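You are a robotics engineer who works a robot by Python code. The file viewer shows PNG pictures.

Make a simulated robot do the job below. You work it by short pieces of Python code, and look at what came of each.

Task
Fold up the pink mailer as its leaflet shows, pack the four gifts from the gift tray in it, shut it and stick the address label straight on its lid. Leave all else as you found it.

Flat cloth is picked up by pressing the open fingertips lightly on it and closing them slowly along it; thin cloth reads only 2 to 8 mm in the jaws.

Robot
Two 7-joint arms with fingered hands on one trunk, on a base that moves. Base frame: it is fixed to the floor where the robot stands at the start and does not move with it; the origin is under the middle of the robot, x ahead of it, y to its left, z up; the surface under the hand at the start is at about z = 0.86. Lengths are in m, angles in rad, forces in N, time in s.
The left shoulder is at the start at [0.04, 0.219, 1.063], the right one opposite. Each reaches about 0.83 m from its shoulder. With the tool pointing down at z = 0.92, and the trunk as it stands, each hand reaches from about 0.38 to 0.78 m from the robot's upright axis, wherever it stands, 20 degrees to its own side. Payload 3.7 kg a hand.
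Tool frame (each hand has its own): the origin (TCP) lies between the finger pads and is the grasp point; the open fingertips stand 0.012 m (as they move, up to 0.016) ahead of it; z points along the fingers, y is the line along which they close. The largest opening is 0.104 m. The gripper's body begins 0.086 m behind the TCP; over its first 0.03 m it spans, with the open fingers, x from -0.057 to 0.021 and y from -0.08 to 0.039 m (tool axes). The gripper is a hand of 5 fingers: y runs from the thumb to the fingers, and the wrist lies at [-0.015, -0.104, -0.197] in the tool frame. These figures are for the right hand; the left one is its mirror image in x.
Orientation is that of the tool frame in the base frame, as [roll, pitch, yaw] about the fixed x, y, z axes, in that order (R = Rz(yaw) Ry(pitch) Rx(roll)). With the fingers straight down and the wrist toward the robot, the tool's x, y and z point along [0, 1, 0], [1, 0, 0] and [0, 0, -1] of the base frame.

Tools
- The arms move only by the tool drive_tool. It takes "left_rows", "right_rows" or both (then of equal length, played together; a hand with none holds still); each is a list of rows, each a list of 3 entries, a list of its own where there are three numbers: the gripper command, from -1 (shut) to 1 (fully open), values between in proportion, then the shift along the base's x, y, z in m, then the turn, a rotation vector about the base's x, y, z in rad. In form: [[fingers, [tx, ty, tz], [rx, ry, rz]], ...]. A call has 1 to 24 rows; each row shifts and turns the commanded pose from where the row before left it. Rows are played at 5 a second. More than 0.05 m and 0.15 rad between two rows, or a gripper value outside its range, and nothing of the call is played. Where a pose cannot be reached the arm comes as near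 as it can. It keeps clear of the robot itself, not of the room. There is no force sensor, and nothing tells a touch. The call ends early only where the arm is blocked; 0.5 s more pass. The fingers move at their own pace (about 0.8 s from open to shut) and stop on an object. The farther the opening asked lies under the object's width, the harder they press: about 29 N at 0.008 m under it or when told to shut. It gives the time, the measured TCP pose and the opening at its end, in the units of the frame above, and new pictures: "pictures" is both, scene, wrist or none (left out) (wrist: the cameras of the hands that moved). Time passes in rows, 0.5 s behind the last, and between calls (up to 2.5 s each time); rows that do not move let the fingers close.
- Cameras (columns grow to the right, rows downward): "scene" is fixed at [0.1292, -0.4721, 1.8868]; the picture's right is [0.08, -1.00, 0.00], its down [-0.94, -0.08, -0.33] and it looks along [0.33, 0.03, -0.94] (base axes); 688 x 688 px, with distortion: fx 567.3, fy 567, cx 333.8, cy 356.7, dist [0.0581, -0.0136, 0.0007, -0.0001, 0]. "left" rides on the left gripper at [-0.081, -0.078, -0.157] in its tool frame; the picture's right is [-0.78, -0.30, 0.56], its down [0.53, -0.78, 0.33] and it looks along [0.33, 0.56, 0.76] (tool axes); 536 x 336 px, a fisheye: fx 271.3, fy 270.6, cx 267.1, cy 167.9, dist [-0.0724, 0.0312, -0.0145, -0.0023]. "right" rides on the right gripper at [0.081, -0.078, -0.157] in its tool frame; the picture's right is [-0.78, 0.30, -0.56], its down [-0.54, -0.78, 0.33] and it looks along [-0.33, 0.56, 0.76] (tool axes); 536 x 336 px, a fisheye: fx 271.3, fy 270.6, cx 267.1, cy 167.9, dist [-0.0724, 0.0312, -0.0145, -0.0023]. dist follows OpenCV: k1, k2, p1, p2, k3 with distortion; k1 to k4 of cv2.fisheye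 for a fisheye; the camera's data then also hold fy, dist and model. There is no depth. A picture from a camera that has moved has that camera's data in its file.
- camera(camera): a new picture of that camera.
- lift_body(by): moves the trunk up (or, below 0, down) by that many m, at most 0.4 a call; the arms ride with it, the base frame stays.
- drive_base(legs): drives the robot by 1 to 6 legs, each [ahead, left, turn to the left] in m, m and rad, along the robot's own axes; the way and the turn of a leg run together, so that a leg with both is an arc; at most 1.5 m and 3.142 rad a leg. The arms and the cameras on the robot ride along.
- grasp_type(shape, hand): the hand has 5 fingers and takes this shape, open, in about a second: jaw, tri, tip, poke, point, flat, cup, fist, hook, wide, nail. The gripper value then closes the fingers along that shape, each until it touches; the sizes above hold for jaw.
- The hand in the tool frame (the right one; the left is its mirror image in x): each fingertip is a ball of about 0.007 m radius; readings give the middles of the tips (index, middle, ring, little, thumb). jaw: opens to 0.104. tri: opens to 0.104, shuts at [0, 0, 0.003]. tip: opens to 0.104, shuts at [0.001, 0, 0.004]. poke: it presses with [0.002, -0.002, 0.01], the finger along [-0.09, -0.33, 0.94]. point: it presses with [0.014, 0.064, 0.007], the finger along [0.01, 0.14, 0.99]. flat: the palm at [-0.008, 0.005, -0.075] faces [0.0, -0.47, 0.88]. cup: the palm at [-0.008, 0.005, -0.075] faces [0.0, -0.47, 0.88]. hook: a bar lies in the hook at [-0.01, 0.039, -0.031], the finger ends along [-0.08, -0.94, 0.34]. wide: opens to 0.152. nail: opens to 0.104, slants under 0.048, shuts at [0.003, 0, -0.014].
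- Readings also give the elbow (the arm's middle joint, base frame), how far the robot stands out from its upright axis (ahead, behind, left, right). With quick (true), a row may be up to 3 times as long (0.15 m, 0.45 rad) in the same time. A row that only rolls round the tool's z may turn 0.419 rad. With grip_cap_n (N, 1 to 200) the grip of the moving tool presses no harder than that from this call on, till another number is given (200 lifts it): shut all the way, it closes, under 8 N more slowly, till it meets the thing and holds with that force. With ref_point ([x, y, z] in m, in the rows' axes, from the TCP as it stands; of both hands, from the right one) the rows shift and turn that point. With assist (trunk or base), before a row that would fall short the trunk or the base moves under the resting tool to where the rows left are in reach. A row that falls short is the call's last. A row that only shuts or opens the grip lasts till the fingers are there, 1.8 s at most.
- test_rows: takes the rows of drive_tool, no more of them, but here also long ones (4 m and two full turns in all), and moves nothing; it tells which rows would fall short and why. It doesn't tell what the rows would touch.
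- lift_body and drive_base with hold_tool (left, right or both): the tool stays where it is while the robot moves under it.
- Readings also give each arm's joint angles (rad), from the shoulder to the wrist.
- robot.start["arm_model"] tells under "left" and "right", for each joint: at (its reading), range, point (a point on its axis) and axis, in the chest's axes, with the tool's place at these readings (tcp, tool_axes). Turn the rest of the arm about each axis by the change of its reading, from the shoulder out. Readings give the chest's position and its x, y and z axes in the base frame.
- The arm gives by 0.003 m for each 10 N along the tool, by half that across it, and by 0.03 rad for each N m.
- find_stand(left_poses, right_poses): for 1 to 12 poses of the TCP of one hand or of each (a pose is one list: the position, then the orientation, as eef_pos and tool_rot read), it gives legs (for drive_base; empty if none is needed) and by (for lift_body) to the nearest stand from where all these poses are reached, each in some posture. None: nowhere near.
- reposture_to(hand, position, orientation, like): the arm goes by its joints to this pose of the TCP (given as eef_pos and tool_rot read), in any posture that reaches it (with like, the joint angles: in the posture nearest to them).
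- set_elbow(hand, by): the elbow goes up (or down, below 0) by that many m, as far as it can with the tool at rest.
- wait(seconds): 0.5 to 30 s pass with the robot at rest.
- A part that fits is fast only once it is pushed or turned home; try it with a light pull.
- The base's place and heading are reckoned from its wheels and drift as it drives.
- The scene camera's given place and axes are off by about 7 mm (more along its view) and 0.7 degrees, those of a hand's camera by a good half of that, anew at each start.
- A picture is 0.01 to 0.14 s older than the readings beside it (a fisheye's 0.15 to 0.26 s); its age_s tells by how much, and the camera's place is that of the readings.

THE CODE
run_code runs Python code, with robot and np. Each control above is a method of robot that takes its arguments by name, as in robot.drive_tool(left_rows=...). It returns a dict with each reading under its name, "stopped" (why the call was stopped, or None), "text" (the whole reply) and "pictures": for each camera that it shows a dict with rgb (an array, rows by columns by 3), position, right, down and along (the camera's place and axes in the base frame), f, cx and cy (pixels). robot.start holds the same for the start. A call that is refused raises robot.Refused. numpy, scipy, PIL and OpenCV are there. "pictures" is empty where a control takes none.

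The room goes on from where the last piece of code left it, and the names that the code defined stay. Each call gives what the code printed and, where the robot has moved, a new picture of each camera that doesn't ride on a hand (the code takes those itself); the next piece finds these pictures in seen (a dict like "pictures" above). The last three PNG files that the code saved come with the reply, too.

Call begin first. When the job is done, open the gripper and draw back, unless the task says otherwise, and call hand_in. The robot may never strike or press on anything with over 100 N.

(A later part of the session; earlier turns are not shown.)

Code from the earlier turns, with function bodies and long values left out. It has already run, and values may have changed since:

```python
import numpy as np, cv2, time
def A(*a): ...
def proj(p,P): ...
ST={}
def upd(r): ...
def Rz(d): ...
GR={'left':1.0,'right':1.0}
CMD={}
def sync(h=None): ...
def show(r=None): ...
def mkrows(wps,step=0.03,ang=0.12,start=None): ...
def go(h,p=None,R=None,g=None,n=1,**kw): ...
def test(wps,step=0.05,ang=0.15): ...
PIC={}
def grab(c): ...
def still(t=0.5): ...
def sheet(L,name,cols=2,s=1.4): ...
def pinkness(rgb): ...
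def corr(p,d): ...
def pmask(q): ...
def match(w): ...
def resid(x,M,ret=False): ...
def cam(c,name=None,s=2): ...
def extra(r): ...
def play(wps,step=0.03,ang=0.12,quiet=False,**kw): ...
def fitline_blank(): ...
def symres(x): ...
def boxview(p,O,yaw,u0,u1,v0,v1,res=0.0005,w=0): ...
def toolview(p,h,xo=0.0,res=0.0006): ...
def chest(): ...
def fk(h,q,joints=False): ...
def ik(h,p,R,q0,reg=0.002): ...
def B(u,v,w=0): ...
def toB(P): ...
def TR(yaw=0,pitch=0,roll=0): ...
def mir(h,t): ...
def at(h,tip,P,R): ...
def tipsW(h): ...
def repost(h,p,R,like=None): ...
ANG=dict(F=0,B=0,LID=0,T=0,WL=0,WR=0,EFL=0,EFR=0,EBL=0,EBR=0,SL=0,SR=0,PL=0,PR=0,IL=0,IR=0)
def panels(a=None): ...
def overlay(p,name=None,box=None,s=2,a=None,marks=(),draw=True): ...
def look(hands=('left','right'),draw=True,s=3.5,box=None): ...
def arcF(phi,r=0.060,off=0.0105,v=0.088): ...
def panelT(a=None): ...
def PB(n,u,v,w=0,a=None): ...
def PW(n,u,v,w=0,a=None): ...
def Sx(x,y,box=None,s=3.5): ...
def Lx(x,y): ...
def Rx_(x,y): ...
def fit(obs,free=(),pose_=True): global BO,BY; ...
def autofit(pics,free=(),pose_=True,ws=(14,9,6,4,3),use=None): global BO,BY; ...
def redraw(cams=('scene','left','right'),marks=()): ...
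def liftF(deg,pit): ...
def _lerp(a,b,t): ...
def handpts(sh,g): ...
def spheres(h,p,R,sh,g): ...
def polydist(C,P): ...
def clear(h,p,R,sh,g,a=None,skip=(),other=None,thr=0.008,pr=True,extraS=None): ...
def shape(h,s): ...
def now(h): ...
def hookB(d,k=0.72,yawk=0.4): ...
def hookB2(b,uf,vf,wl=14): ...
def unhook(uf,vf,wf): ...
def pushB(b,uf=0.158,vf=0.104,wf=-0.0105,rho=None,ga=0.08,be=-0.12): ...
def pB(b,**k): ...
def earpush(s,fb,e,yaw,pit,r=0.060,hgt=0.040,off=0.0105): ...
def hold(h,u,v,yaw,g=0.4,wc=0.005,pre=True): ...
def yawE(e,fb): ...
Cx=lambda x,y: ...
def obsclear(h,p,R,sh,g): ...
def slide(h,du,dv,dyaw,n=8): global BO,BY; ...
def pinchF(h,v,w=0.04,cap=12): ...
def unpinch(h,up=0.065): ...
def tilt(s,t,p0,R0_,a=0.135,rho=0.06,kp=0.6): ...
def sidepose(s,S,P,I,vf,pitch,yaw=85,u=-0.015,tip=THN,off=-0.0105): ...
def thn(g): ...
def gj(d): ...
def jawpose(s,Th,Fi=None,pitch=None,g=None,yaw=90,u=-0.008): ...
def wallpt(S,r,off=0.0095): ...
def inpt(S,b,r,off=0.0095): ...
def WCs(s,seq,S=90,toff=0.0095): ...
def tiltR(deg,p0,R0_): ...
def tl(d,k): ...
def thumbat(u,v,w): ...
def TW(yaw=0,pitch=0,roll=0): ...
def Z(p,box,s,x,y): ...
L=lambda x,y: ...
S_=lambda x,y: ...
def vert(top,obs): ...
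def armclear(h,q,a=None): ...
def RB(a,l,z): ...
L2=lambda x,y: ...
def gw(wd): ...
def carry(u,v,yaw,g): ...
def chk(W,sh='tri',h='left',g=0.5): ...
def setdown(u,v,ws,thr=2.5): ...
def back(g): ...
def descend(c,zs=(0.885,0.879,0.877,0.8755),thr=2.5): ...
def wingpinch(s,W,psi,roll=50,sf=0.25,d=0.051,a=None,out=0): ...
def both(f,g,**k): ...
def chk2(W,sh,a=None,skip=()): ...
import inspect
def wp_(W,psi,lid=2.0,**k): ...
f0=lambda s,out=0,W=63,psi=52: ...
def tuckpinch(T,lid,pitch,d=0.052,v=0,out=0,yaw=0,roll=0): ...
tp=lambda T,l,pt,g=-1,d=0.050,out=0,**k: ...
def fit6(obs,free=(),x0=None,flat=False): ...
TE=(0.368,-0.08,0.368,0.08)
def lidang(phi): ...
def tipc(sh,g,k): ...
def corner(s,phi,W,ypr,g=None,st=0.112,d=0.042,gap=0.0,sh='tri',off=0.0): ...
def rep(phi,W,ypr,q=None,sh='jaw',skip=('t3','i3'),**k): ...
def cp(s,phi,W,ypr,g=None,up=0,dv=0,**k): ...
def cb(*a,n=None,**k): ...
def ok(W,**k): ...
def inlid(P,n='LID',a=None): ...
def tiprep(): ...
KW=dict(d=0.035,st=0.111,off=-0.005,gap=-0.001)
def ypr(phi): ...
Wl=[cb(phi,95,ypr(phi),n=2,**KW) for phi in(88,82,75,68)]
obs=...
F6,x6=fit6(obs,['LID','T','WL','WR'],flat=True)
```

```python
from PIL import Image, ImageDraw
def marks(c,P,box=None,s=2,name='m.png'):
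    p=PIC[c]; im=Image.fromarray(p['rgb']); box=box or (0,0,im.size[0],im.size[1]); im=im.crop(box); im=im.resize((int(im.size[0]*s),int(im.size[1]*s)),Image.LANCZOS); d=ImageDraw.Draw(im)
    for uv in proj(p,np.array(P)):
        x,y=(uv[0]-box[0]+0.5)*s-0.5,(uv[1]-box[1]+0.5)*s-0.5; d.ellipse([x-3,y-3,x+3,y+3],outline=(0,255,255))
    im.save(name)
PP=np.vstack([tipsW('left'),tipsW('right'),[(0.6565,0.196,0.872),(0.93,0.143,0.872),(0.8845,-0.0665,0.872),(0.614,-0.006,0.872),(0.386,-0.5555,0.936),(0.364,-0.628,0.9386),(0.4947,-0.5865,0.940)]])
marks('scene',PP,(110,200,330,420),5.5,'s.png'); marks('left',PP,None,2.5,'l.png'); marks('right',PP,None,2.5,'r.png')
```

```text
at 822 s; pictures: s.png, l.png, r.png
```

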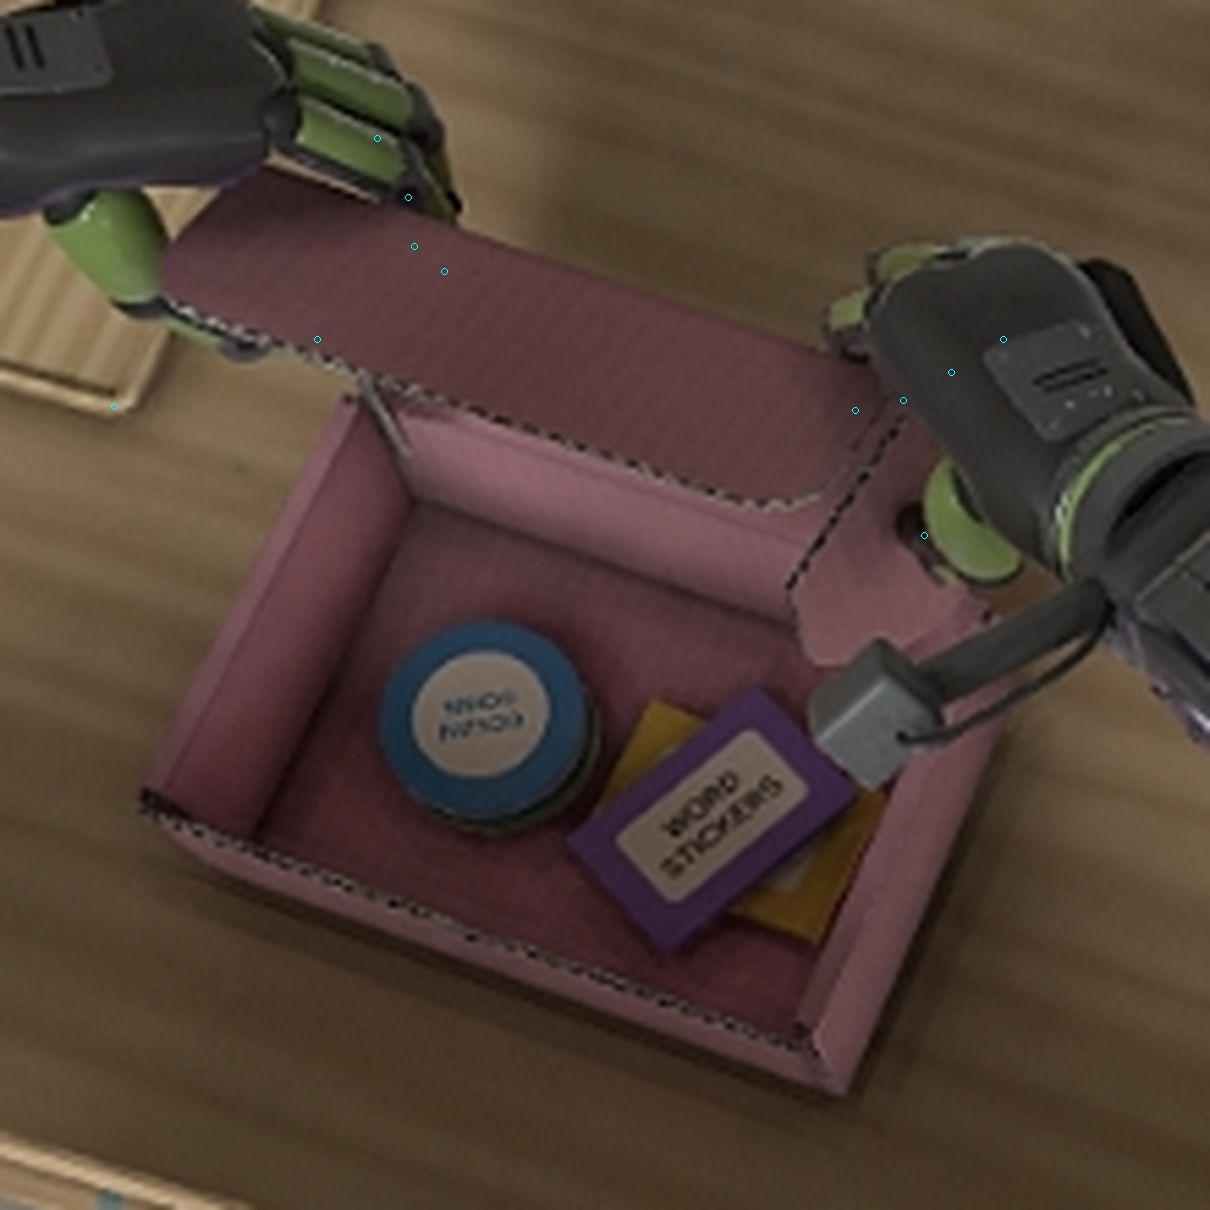

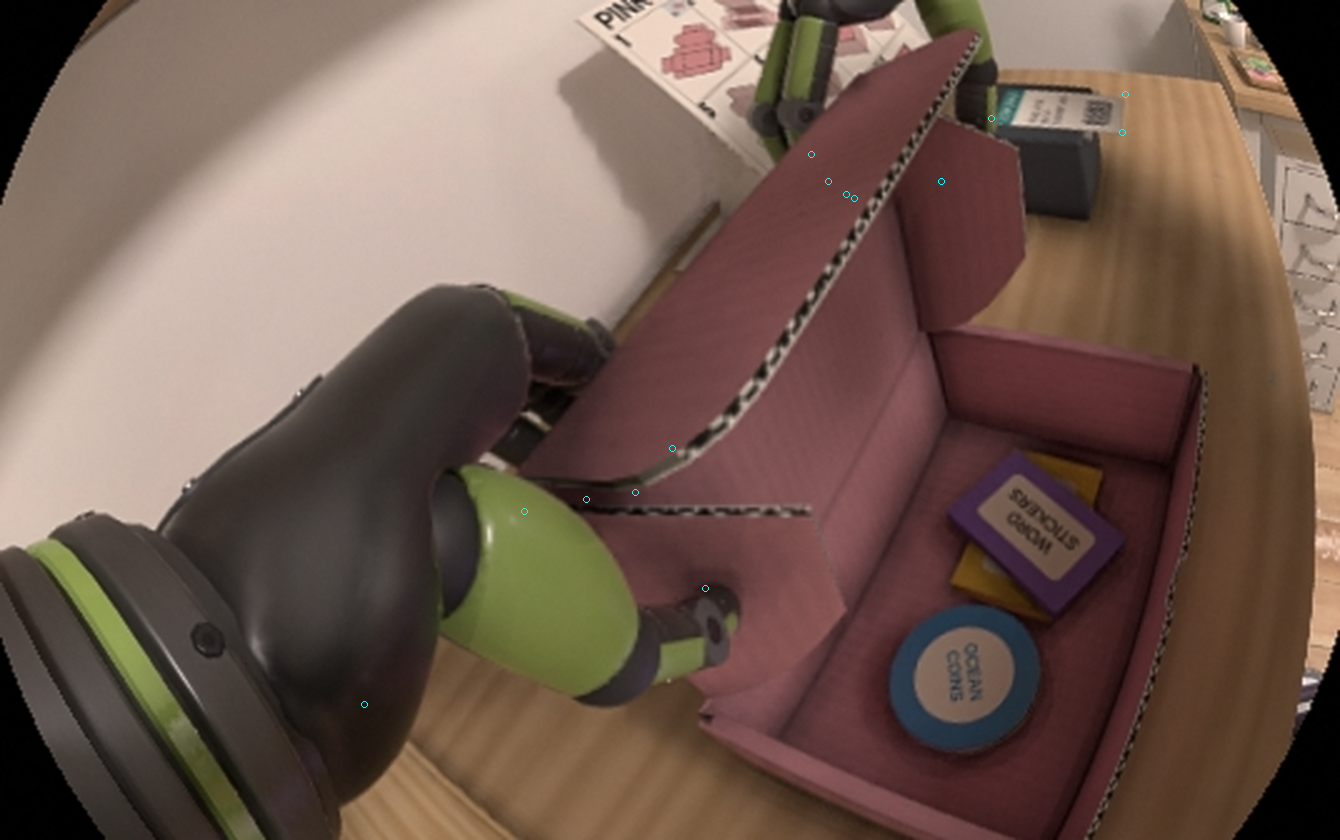

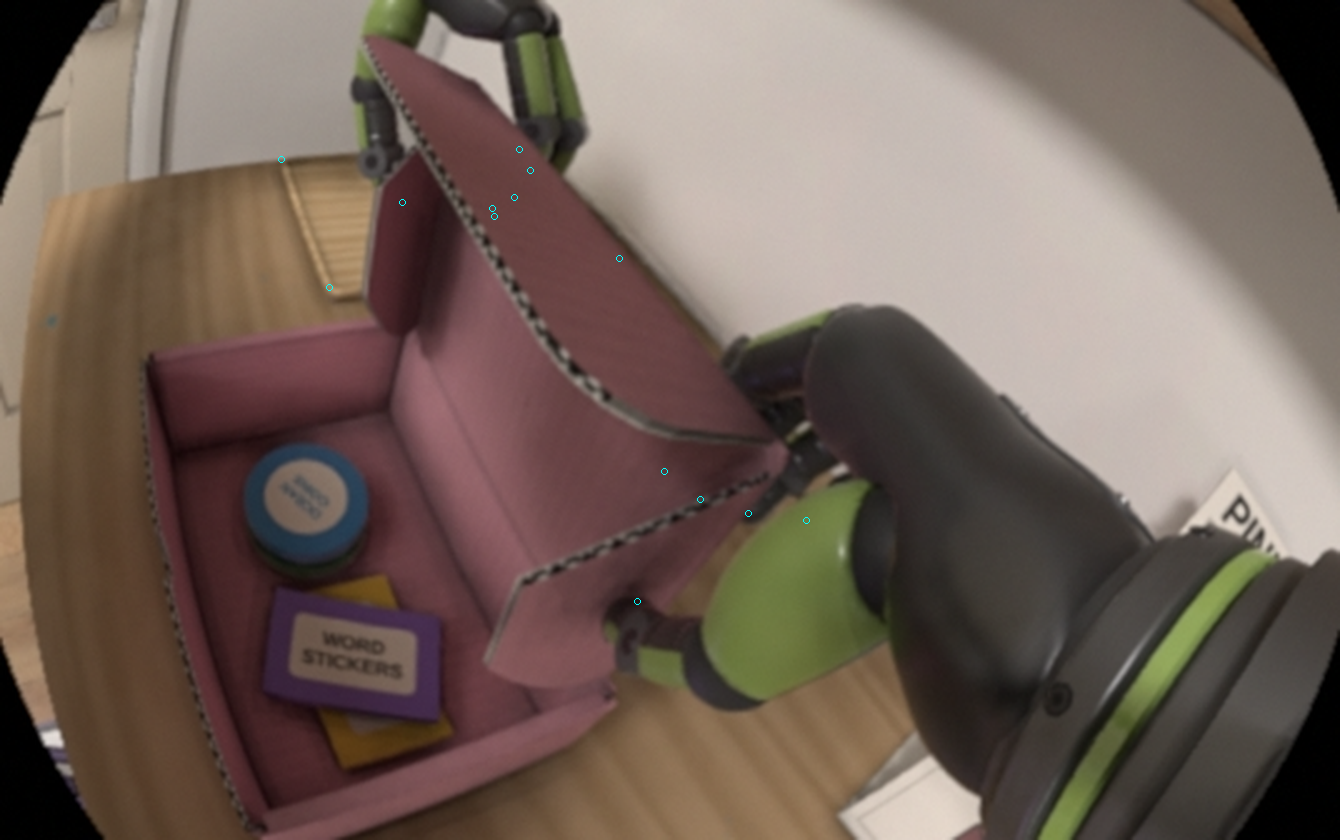

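```python
r=upd(robot.wait(seconds=1.0)); show()
look(); tiprep()
```

```text
L [ 0.5787 -0.1461  1.0347] [163.8  14.3  29.2] open 0.0376  err [ 0.5 -1.5 -0.3] ang 0.4 q [ 0.96  0.78 -0.75  1.83  1.44 -1.07  0.06] elb [0.39 0.23 1.07]
R [ 0.5305 -0.3216  1.0335] [163.5 -14.4 121.6] open 0.0306  err [-2.4 -2.4 -1.5] ang 0.2 q [ 1.7   0.93 -1.77  1.95  1.49 -0.5   0.46] elb [ 0.21 -0.65  1.22]
t 823.0 stopped None
left index s,v,w [ 0.1073  0.0592 -0.0028] middle [ 0.1014  0.0757 -0.011 ] thumb lid [0.0935 0.0998 0.0336] thumb on wing s,d,w [ 0.0935  0.0316 -0.0137]
right index s,v,w [ 0.1043 -0.0763  0.    ] middle [ 0.0985 -0.0901 -0.0105] thumb lid [ 0.0941 -0.1124  0.0284] thumb on wing s,d,w [ 0.0941  0.0277 -0.008 ]
at 823 s; pictures: scene, s.png, l.png, r.png
```

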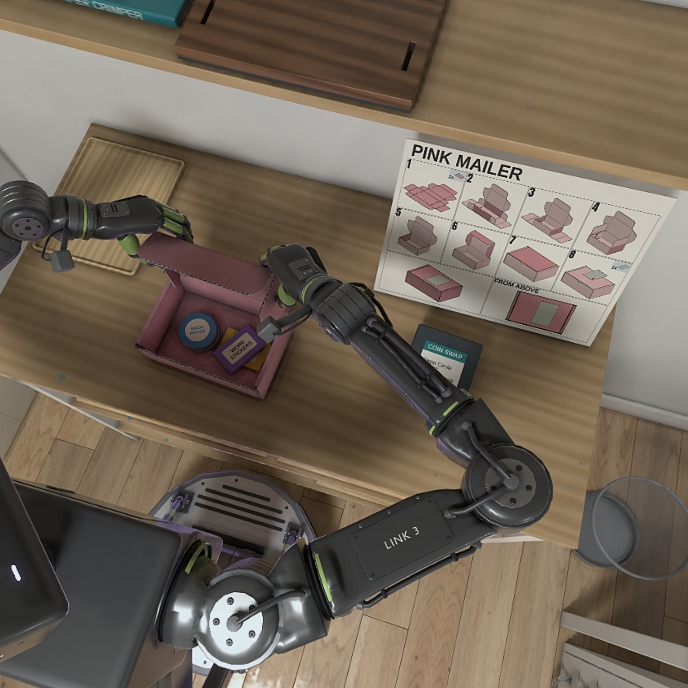

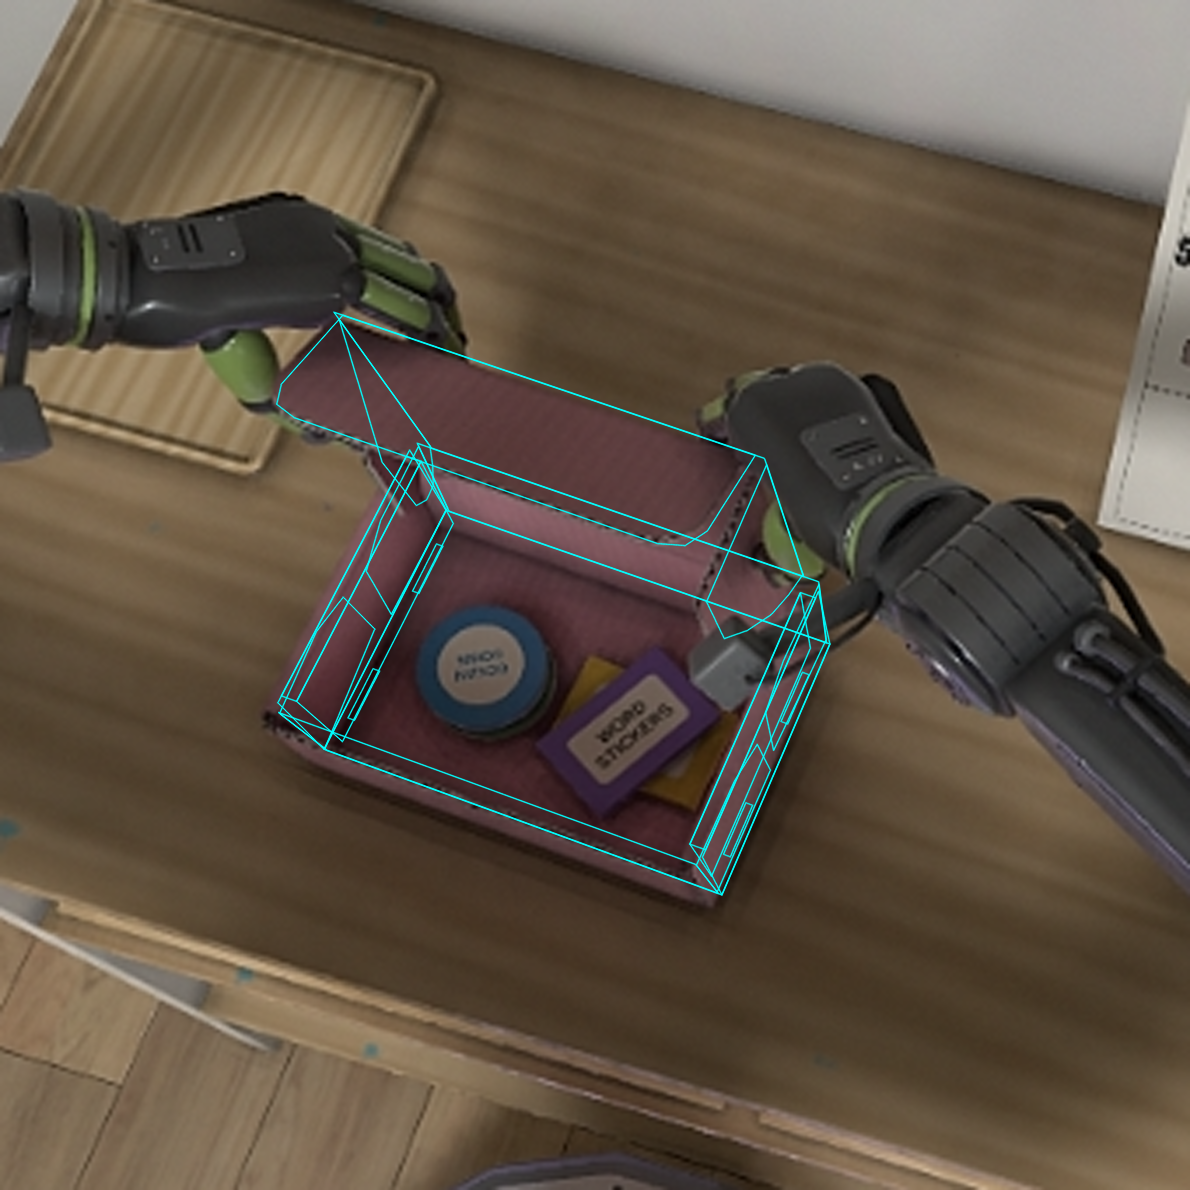

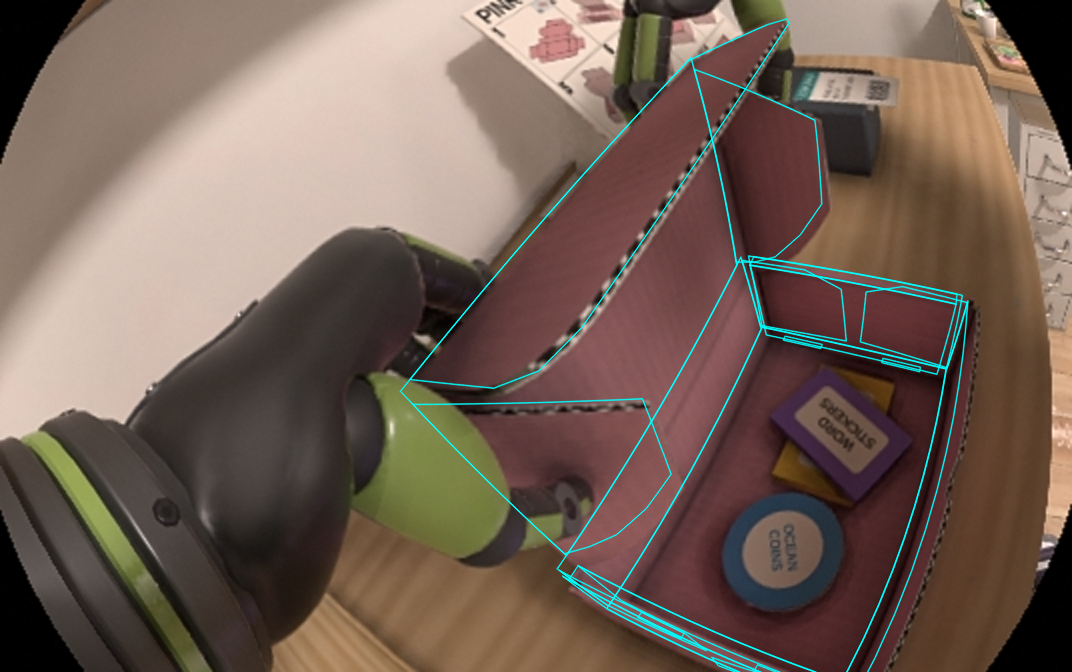

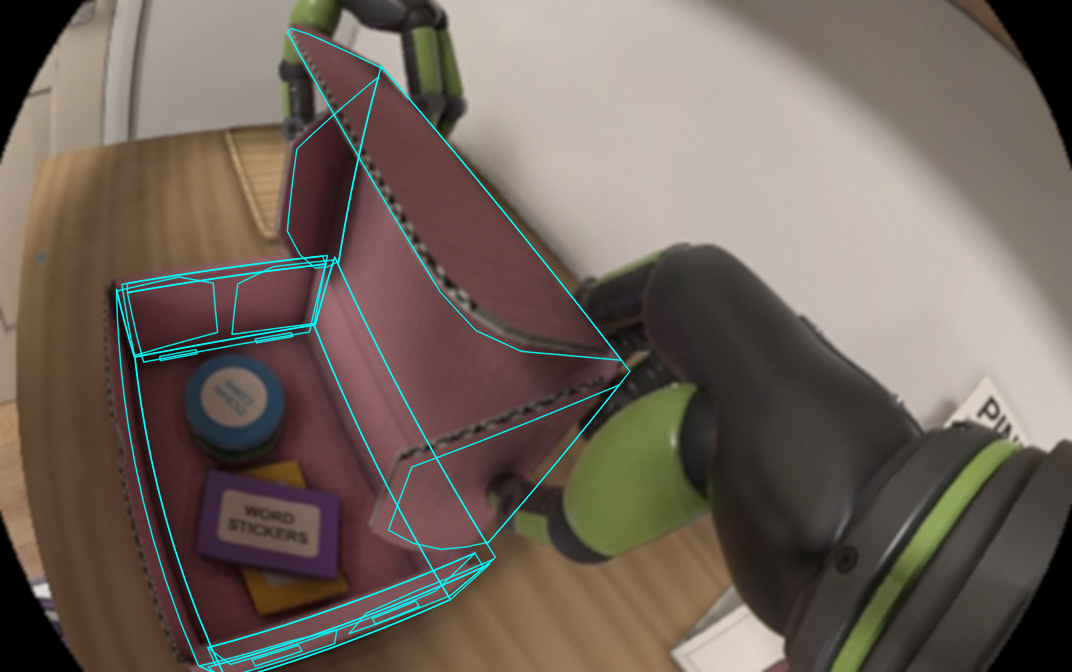

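```python
play([{'left':CMD['left'][:2]+(0.5,),'right':CMD['right'][:2]+(0.5,),'n':1}])
upd(robot.wait(seconds=0.7))
BO=A(0.488,-0.207,0.8608); BY=-16.3; ANG.update(LID=3,T=68,WL=85,WR=75)
cam('left');cam('right');cam('scene')
autofit([PIC['left'],PIC['right'],PIC['scene']],['LID','T'],pose_=True,ws=(9,6,4,3),use=('F','B','LID','T','SL','SR','PL','PR','floor'))
look(); tiprep()
```

```text
L [ 0.5771 -0.1475  1.0341] [163.8  14.3  29. ] open 0.0797  err [-1.1 -2.9 -0.9] ang 0.5 q [ 0.95  0.78 -0.75  1.84  1.44 -1.07  0.06] elb [0.38 0.23 1.07]
R [ 0.5312 -0.3196  1.0351] [163.4 -14.4 121.6] open 0.0785  err [-1.7 -0.4  0.1] ang 0.1 q [ 1.7   0.93 -1.77  1.95  1.48 -0.5   0.46] elb [ 0.21 -0.65  1.22]
t 824.4 stopped None
BO [ 0.4878 -0.2079  0.8608] BY -15.84 {'LID': 2.8, 'T': 68.7} n 612 med 0.87
left index s,v,w [ 0.111   0.0481 -0.0141] middle [ 0.1079  0.0601 -0.0264] thumb lid [0.0847 0.1109 0.0479] thumb on wing s,d,w [0.0847 0.0481 0.0008]
right index s,v,w [ 0.1126 -0.0594 -0.0163] middle [ 0.109  -0.071  -0.0278] thumb lid [ 0.0845 -0.1254  0.0441] thumb on wing s,d,w [ 0.0845  0.0473 -0.0058]
at 825 s; pictures: scene, s.png, l.png, r.png
```

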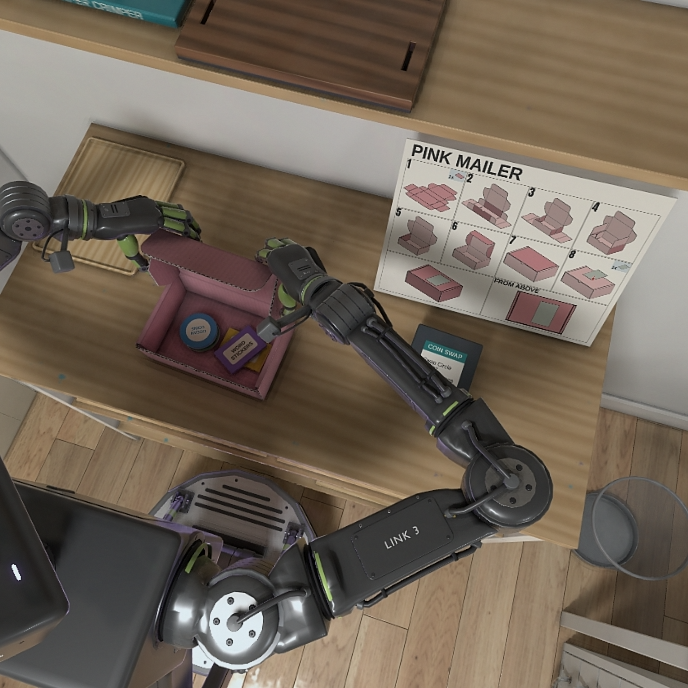

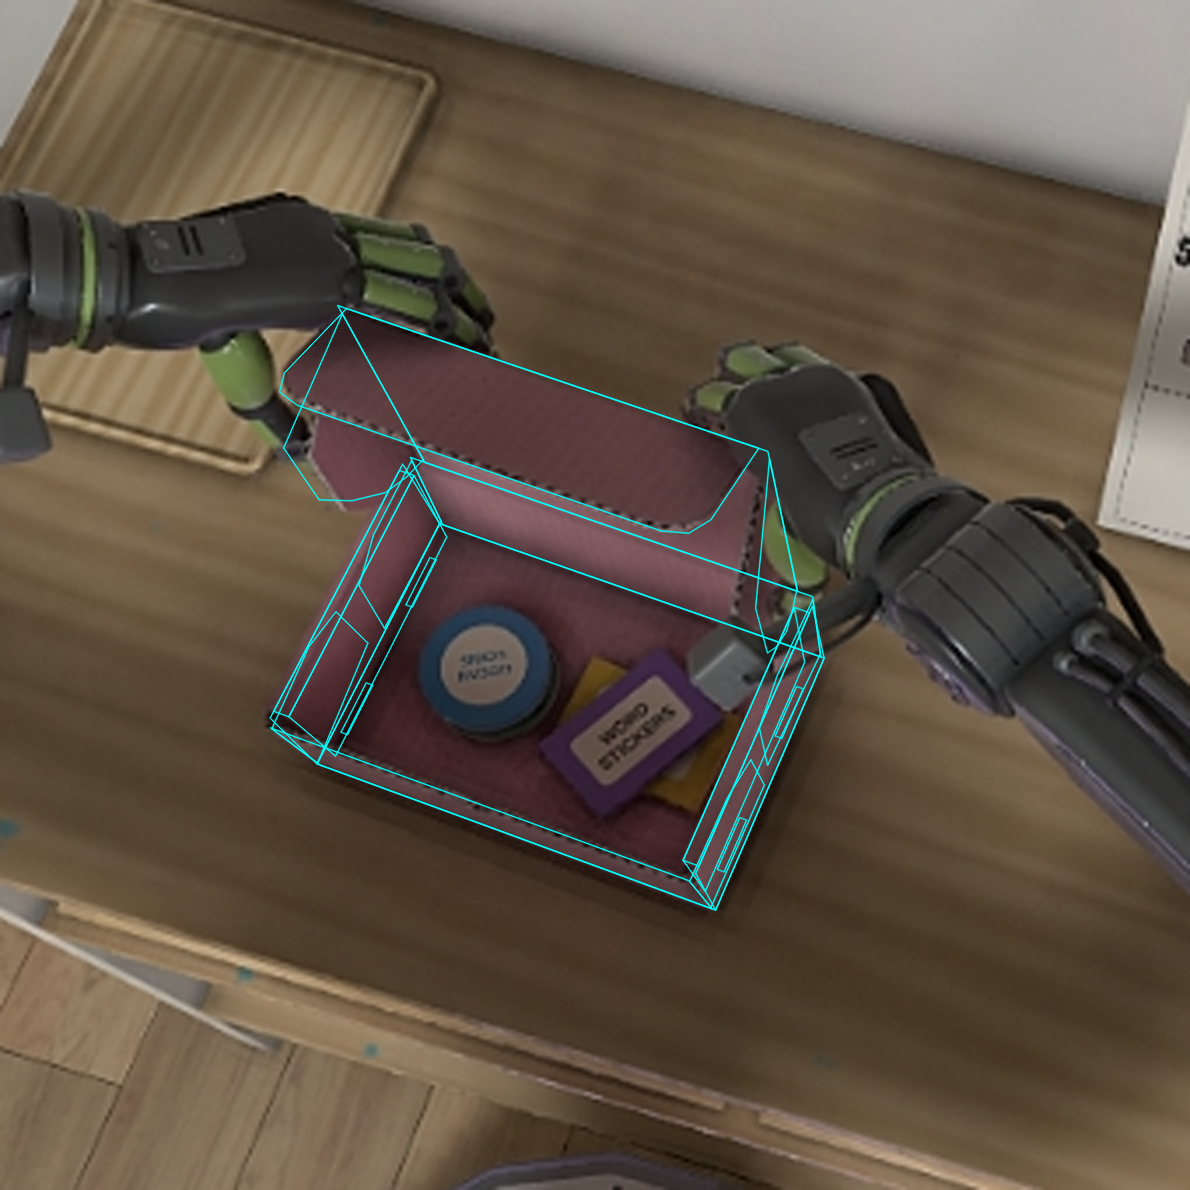

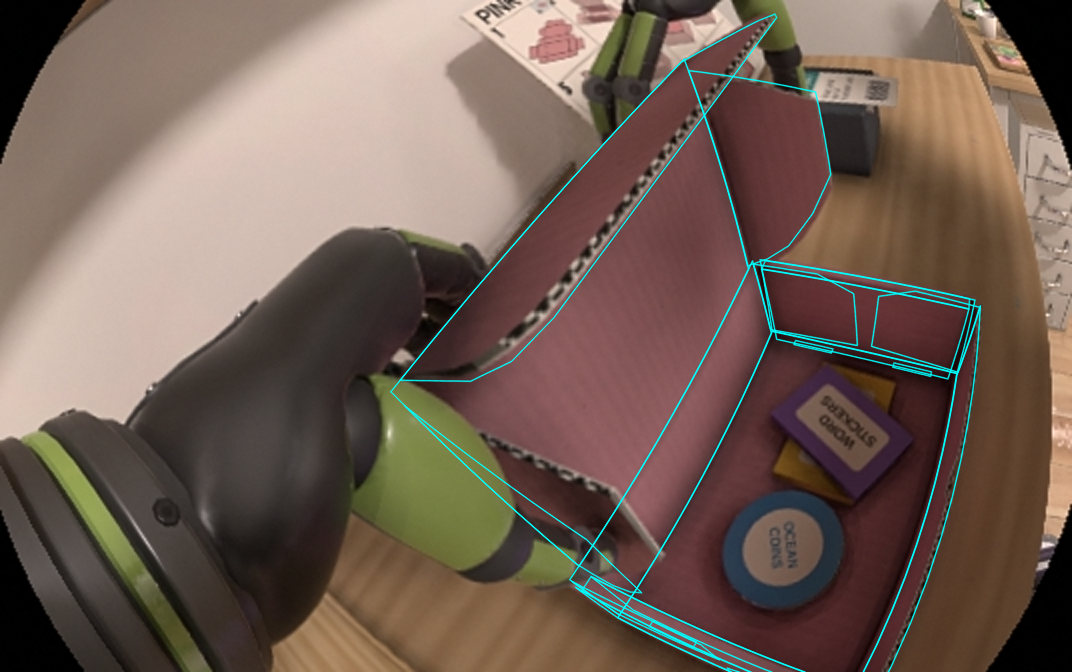

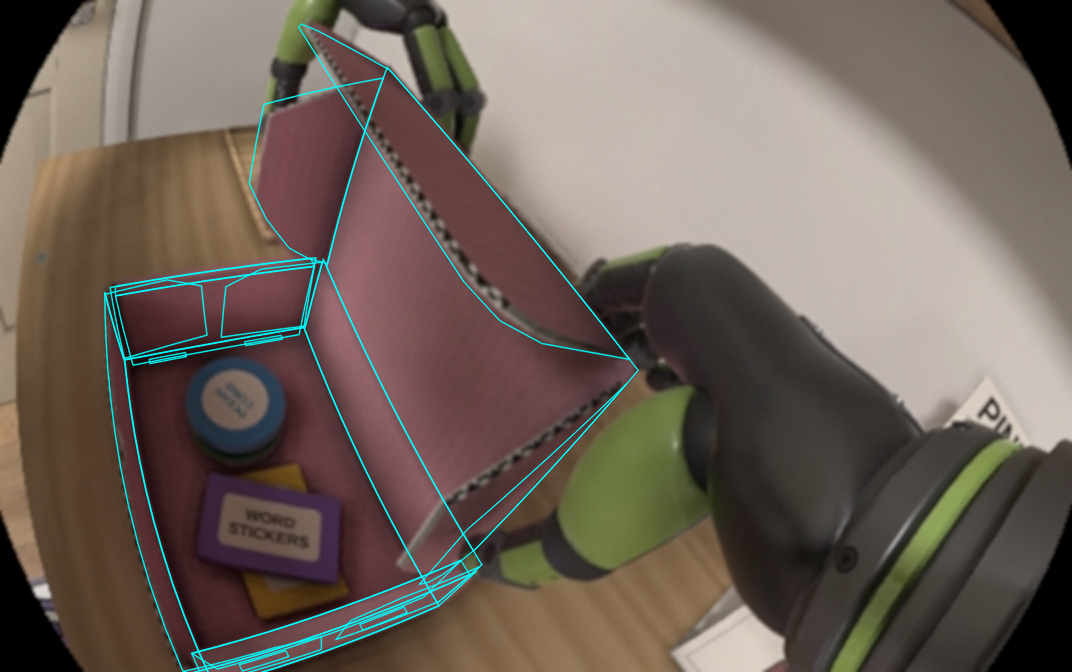

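```python
ANG.update(WL=90,WR=75)
def rel(h,du=0,dv=0,dw=0,g=None,R=None):
    p,R0_=CMD[h][:2]; return (p+Rz(BY)@A(du,dv,dw),R0_ if R is None else R,GR[h] if g is None else g)
Wl=[{'left':rel('left',0.004,0.03,0.0),'right':rel('right',0.004,-0.025,0.0)},{'left':rel('left',0.012,0.06,0.05),'right':rel('right',0.012,-0.05,0.05)}]
assert ok(Wl); chk2(Wl,'jaw')
play(Wl,step=0.012); upd(robot.wait(seconds=0.5))
cam('left');cam('right');cam('scene')
autofit([PIC['left'],PIC['right'],PIC['scene']],['LID','T','WL','WR'],pose_=True,ws=(9,6,4,3))
look()
```

```text
left hand (1.6, 'i1', 'LID') arm 117 err 0.0 elbow z 1.07 printer 415
right hand (4.3, 'i1', 'LID') arm 124 err 0.0 elbow z 1.21 printer 201
L [ 0.6067 -0.0921  1.0829] [163.8  14.3  29.2] open 0.0774  err [ 0.6 -1.9 -2.1] ang 0.4 q [ 1.04  0.84 -0.66  1.71  1.62 -1.2  -0.08] elb [0.39 0.25 1.1 ]
R [ 0.5312 -0.3718  1.0839] [163.4 -14.4 121.5] open 0.0785  err [ 0.4 -1.2 -1.1] ang 0.2 q [ 1.74  1.04 -1.65  1.89  1.79 -0.65  0.16] elb [ 0.18 -0.66  1.22]
t 827.2 stopped None
BO [ 0.4873 -0.2071  0.8608] BY -16.00 {'LID': 2.8, 'T': 67.5, 'WL': 96.4, 'WR': 91.6} n 1123 med 0.48
at 828 s; pictures: scene, s.png, l.png, r.png
```

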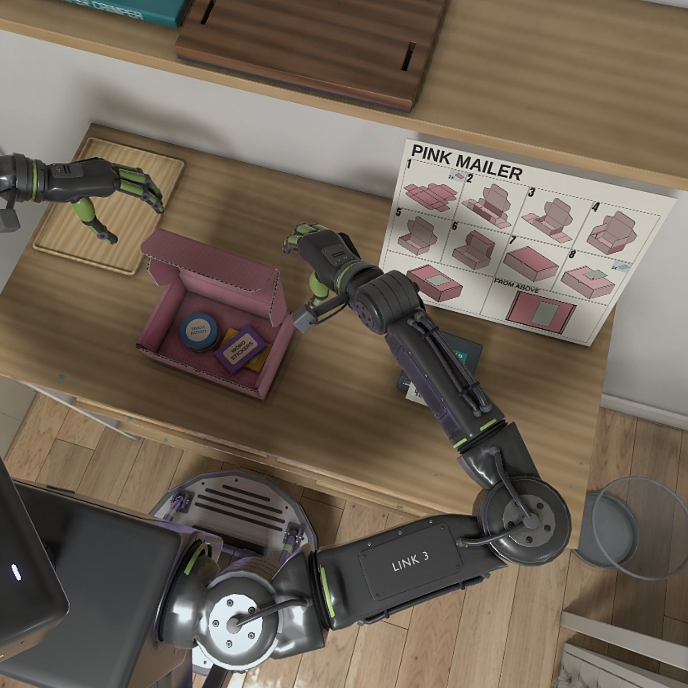

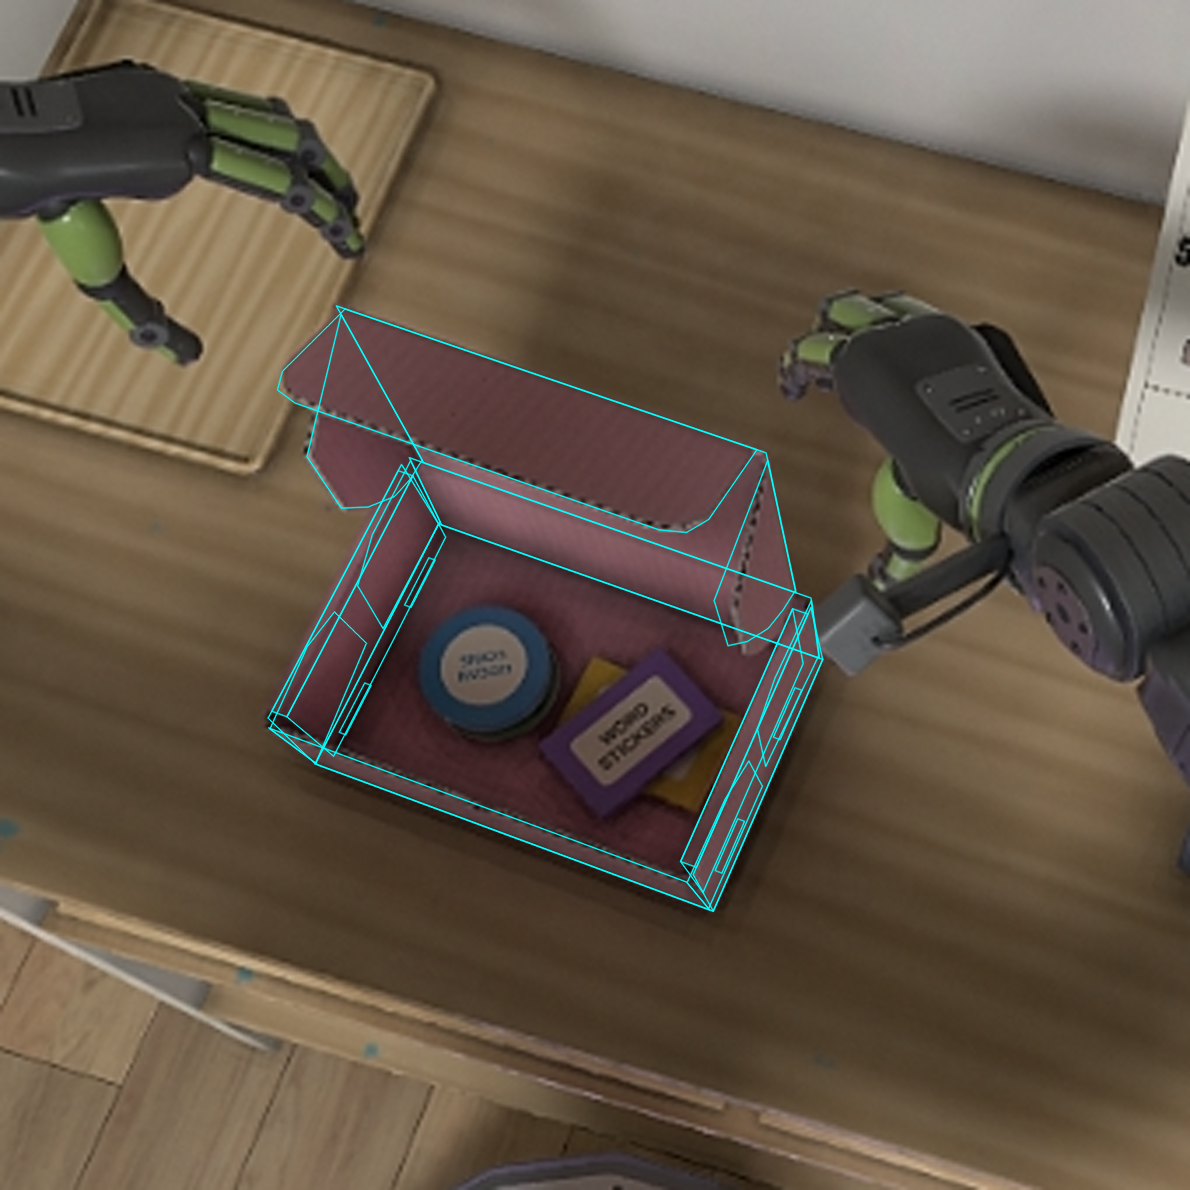

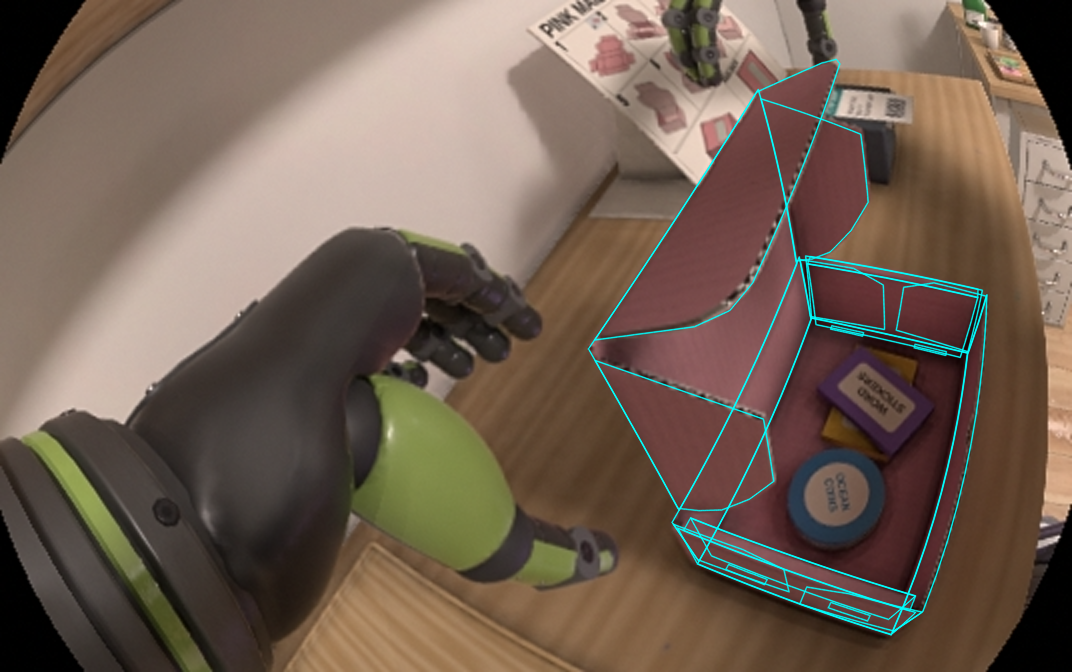

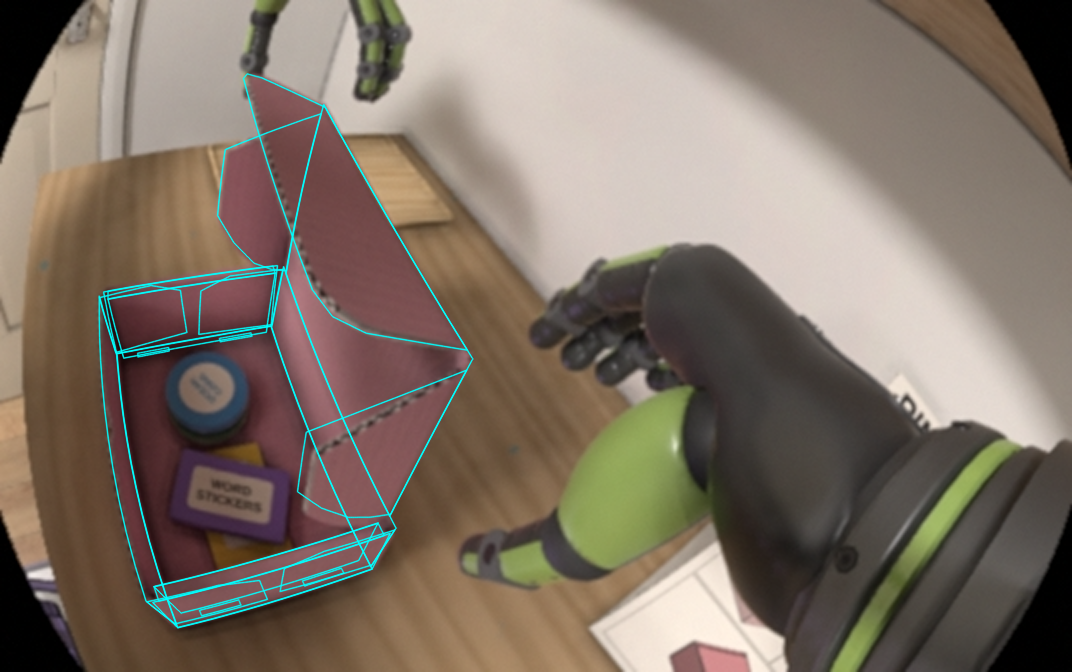

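```python
ANG.update(WR=84,WL=96,T=68,LID=2.8)
def touch(h,n,uv,R,a,sh='jaw',g=-1,off=0.0,ref=(-0.003,0,0.003),names=('t3','i3','m3','r3','l3','i2','m2','t2','r2')):
    T=panelT(a)[n]; Rb=Rz(-BY)@R; S,N=handpts(sh,g); m=np.isin(N,names)
    C=T[:3,:3]@A(uv[0],uv[1],0)+T[:3,3]; nn=-T[:3,2]; p=C-Rb@mir(h,A(*ref))
    dd=(p+mir(h,S[m,:3])@Rb.T-C)@nn-S[m,3]-0.002; j=dd.argmin(); p=p+nn*(off-dd[j])
    return B(*p),R,str(N[m][j])
def pushL(phi,T,pitch,d=0.044,off=0,roll=-20,v=0):
    return touch('left','T',(0.3+d,v),TR(0,pitch,roll),{'LID':lidang(phi),'T':T},off=off)
def wingR(phi,W,off=0,ypr=(70,30,0)):
    return touch('right','WR',(0.15+0.105,-0.1075-0.042),TR(*ypr),{'LID':lidang(phi),'WR':W},off=off)
def stopR(off=0,w=0.045,pitch=10,roll=0,g=0.8):
    R=TR(90,pitch,roll); return touch('right','B',(0.077+w,0),R,{},g=g,off=off,ref=(0,0,0.003))
def ev(h,p,R,g,a,q,sh='jaw',skip=('t3','i3','m3','r3'),other=None,tag=''):
    qq,e,ea,elb=ik(h,p,R,q[h]); q[h]=qq
    print(tag,h[0],np.round(toB(p),3),'err %.3f'%(e+ea/3),np.round(qq,2),'elb',np.round(elb,2),armclear(h,qq,a)[0],clear(h,p,R,sh,g,a,skip=skip,other=other,thr=0.03,pr=False)[:3])
BO_=BO.copy(); BO=BO_+Rz(-11.4)@A(0.07,0,0)
q={h_:np.array(ST[h_+'_joint angles']) for h_ in('left','right')}
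for phi,T,pt in[(91,68,0),(80,76,2),(68,78,6),(48,80,14),(36,90,20),(30,99,25),(20,96,28)]:
    a={'LID':lidang(phi),'T':T,'WR':92}; p,R,nm=pushL(phi,T,pt)
    if phi>=48: p2,R2,n2=wingR(phi,92); g2=-1
    else: p2,R2,n2=stopR(); g2=0.8
    ev('left',p,R,-1,a,q,other=('right',p2,R2,'jaw',g2),tag='%d %s'%(phi,nm)); ev('right',p2,R2,g2,a,q,tag='   '+n2)
a={'LID':lidang(48),'T':80}; p2,R2,n2=stopR(); ev('right',p2,R2,0.8,a,q,tag='stop at 48')
BO=BO_.copy()
```

```text
91 r3 l [ 0.049 -0.002  0.256] err 0.000 [ 1.32  0.37 -0.88  1.69  0.94 -1.58  1.07] elb [0.46 0.1  1.13] 133 [(7.1, 'l3', 'T'), (13.9, 'r2', 'T'), (17.1, 't2', 'T')]
   m2 r [ 0.038 -0.128  0.181] err 0.000 [ 1.3   0.97 -1.32  1.73  2.13 -0.6  -0.78] elb [ 0.2  -0.65  1.15] 166 [(1.3, 'i2', 'WR'), (2.1, 'm2', 'WR'), (6.6, 'm1', 'T')]
80 r3 l [ 0.013 -0.002  0.243] err 0.000 [ 1.25  0.42 -0.88  1.89  0.9  -1.61  1.17] elb [0.45 0.12 1.11] 139 [(7.3, 'l3', 'T'), (11.5, 'r2', 'T'), (14.8, 'm2', 'T')]
   m2 r [ 0.018 -0.128  0.171] err 0.000 [ 1.28  1.02 -1.34  1.81  2.1  -0.55 -0.76] elb [ 0.18 -0.65  1.15] 166 [(1.5, 'i2', 'WR'), (2.1, 'm2', 'WR'), (5.0, 'm1', 'T')]
68 r3 l [-0.021 -0.002  0.224] err 0.000 [ 1.17  0.48 -0.9   2.09  0.81 -1.61  1.26] elb [0.44 0.14 1.09] 144 [(7.2, 'l3', 'T'), (9.6, 'r2', 'T'), (12.4, 'm2', 'T')]
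   m2 r [-0.    -0.128  0.157] err 0.000 [ 1.25  1.05 -1.36  1.88  2.08 -0.5  -0.75] elb [ 0.17 -0.66  1.15] 167 [(1.4, 'm2', 'WR'), (1.5, 'm1', 'WR'), (1.6, 'i2', 'WR')]
48 r3 l [-0.066 -0.002  0.179] err 0.000 [ 1.    0.57 -1.    2.35  0.52 -1.57  1.37] elb [0.41 0.17 1.06] 157 [(6.5, 'r2', 'T'), (6.6, 'l3', 'T'), (8.4, 'm2', 'T')]
   m2 r [-0.023 -0.129  0.125] err 0.000 [ 1.17  1.09 -1.39  1.95  2.05 -0.42 -0.79] elb [ 0.16 -0.66  1.14] 165 [(-0.0, 'm1', 'WR'), (0.3, 'm1', 'LID'), (0.5, 'm2', 'WR')]
36 r3 l [-0.081 -0.002  0.14 ] err 0.000 [ 0.85  0.63 -1.11  2.43  0.23 -1.47  1.4 ] elb [0.39 0.19 1.03] 170 [(2.4, 'r2', 'T'), (3.2, 'm2', 'T'), (5.5, 'l3', 'T')]
   i2 r [ 0.103 -0.001  0.046] err 0.000 [ 1.32  0.2  -1.43  0.75  2.1  -1.04 -1.2 ] elb [ 0.35 -0.47  1.12] 78 [(3.3, 'i2', 'B'), (3.3, 'i2', 'LID'), (8.5, 'i1', 'B')]
30 r2 l [-0.083 -0.002  0.117] err 0.000 [ 0.75  0.66 -1.19  2.42  0.01 -1.37  1.43] elb [0.37 0.2  1.01] 169 [(0.5, 'r2', 'T'), (0.6, 'm2', 'T'), (5.0, 'm1', 'LID')]
   i2 r [ 0.103 -0.001  0.046] err 0.000 [ 1.32  0.2  -1.43  0.75  2.1  -1.04 -1.2 ] elb [ 0.35 -0.47  1.12] 88 [(3.3, 'i2', 'B'), (3.3, 'i2', 'LID'), (8.5, 'i1', 'B')]
20 m2 l [-0.091 -0.002  0.09 ] err 0.000 [ 0.66  0.68 -1.25  2.41 -0.19 -1.29  1.47] elb [0.34 0.21 0.99] 167 [(0.5, 'm2', 'T'), (0.7, 'r2', 'T'), (3.1, 'm1', 'LID')]
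   i2 r [ 0.103 -0.001  0.046] err 0.000 [ 1.32  0.2  -1.43  0.75  2.1  -1.04 -1.2 ] elb [ 0.35 -0.47  1.12] 100 [(3.3, 'i2', 'B'), (3.3, 'i2', 'LID'), (8.5, 'i1', 'B')]
stop at 48 r [ 0.103 -0.001  0.046] err 0.000 [ 1.32  0.2  -1.43  0.75  2.1  -1.04 -1.2 ] elb [ 0.35 -0.47  1.12] 56 [(3.3, 'i2', 'B'), (3.3, 'i2', 'LID'), (8.3, 'i1', 'LID')]
at 828 s; pictures: none, as the robot has not moved
```

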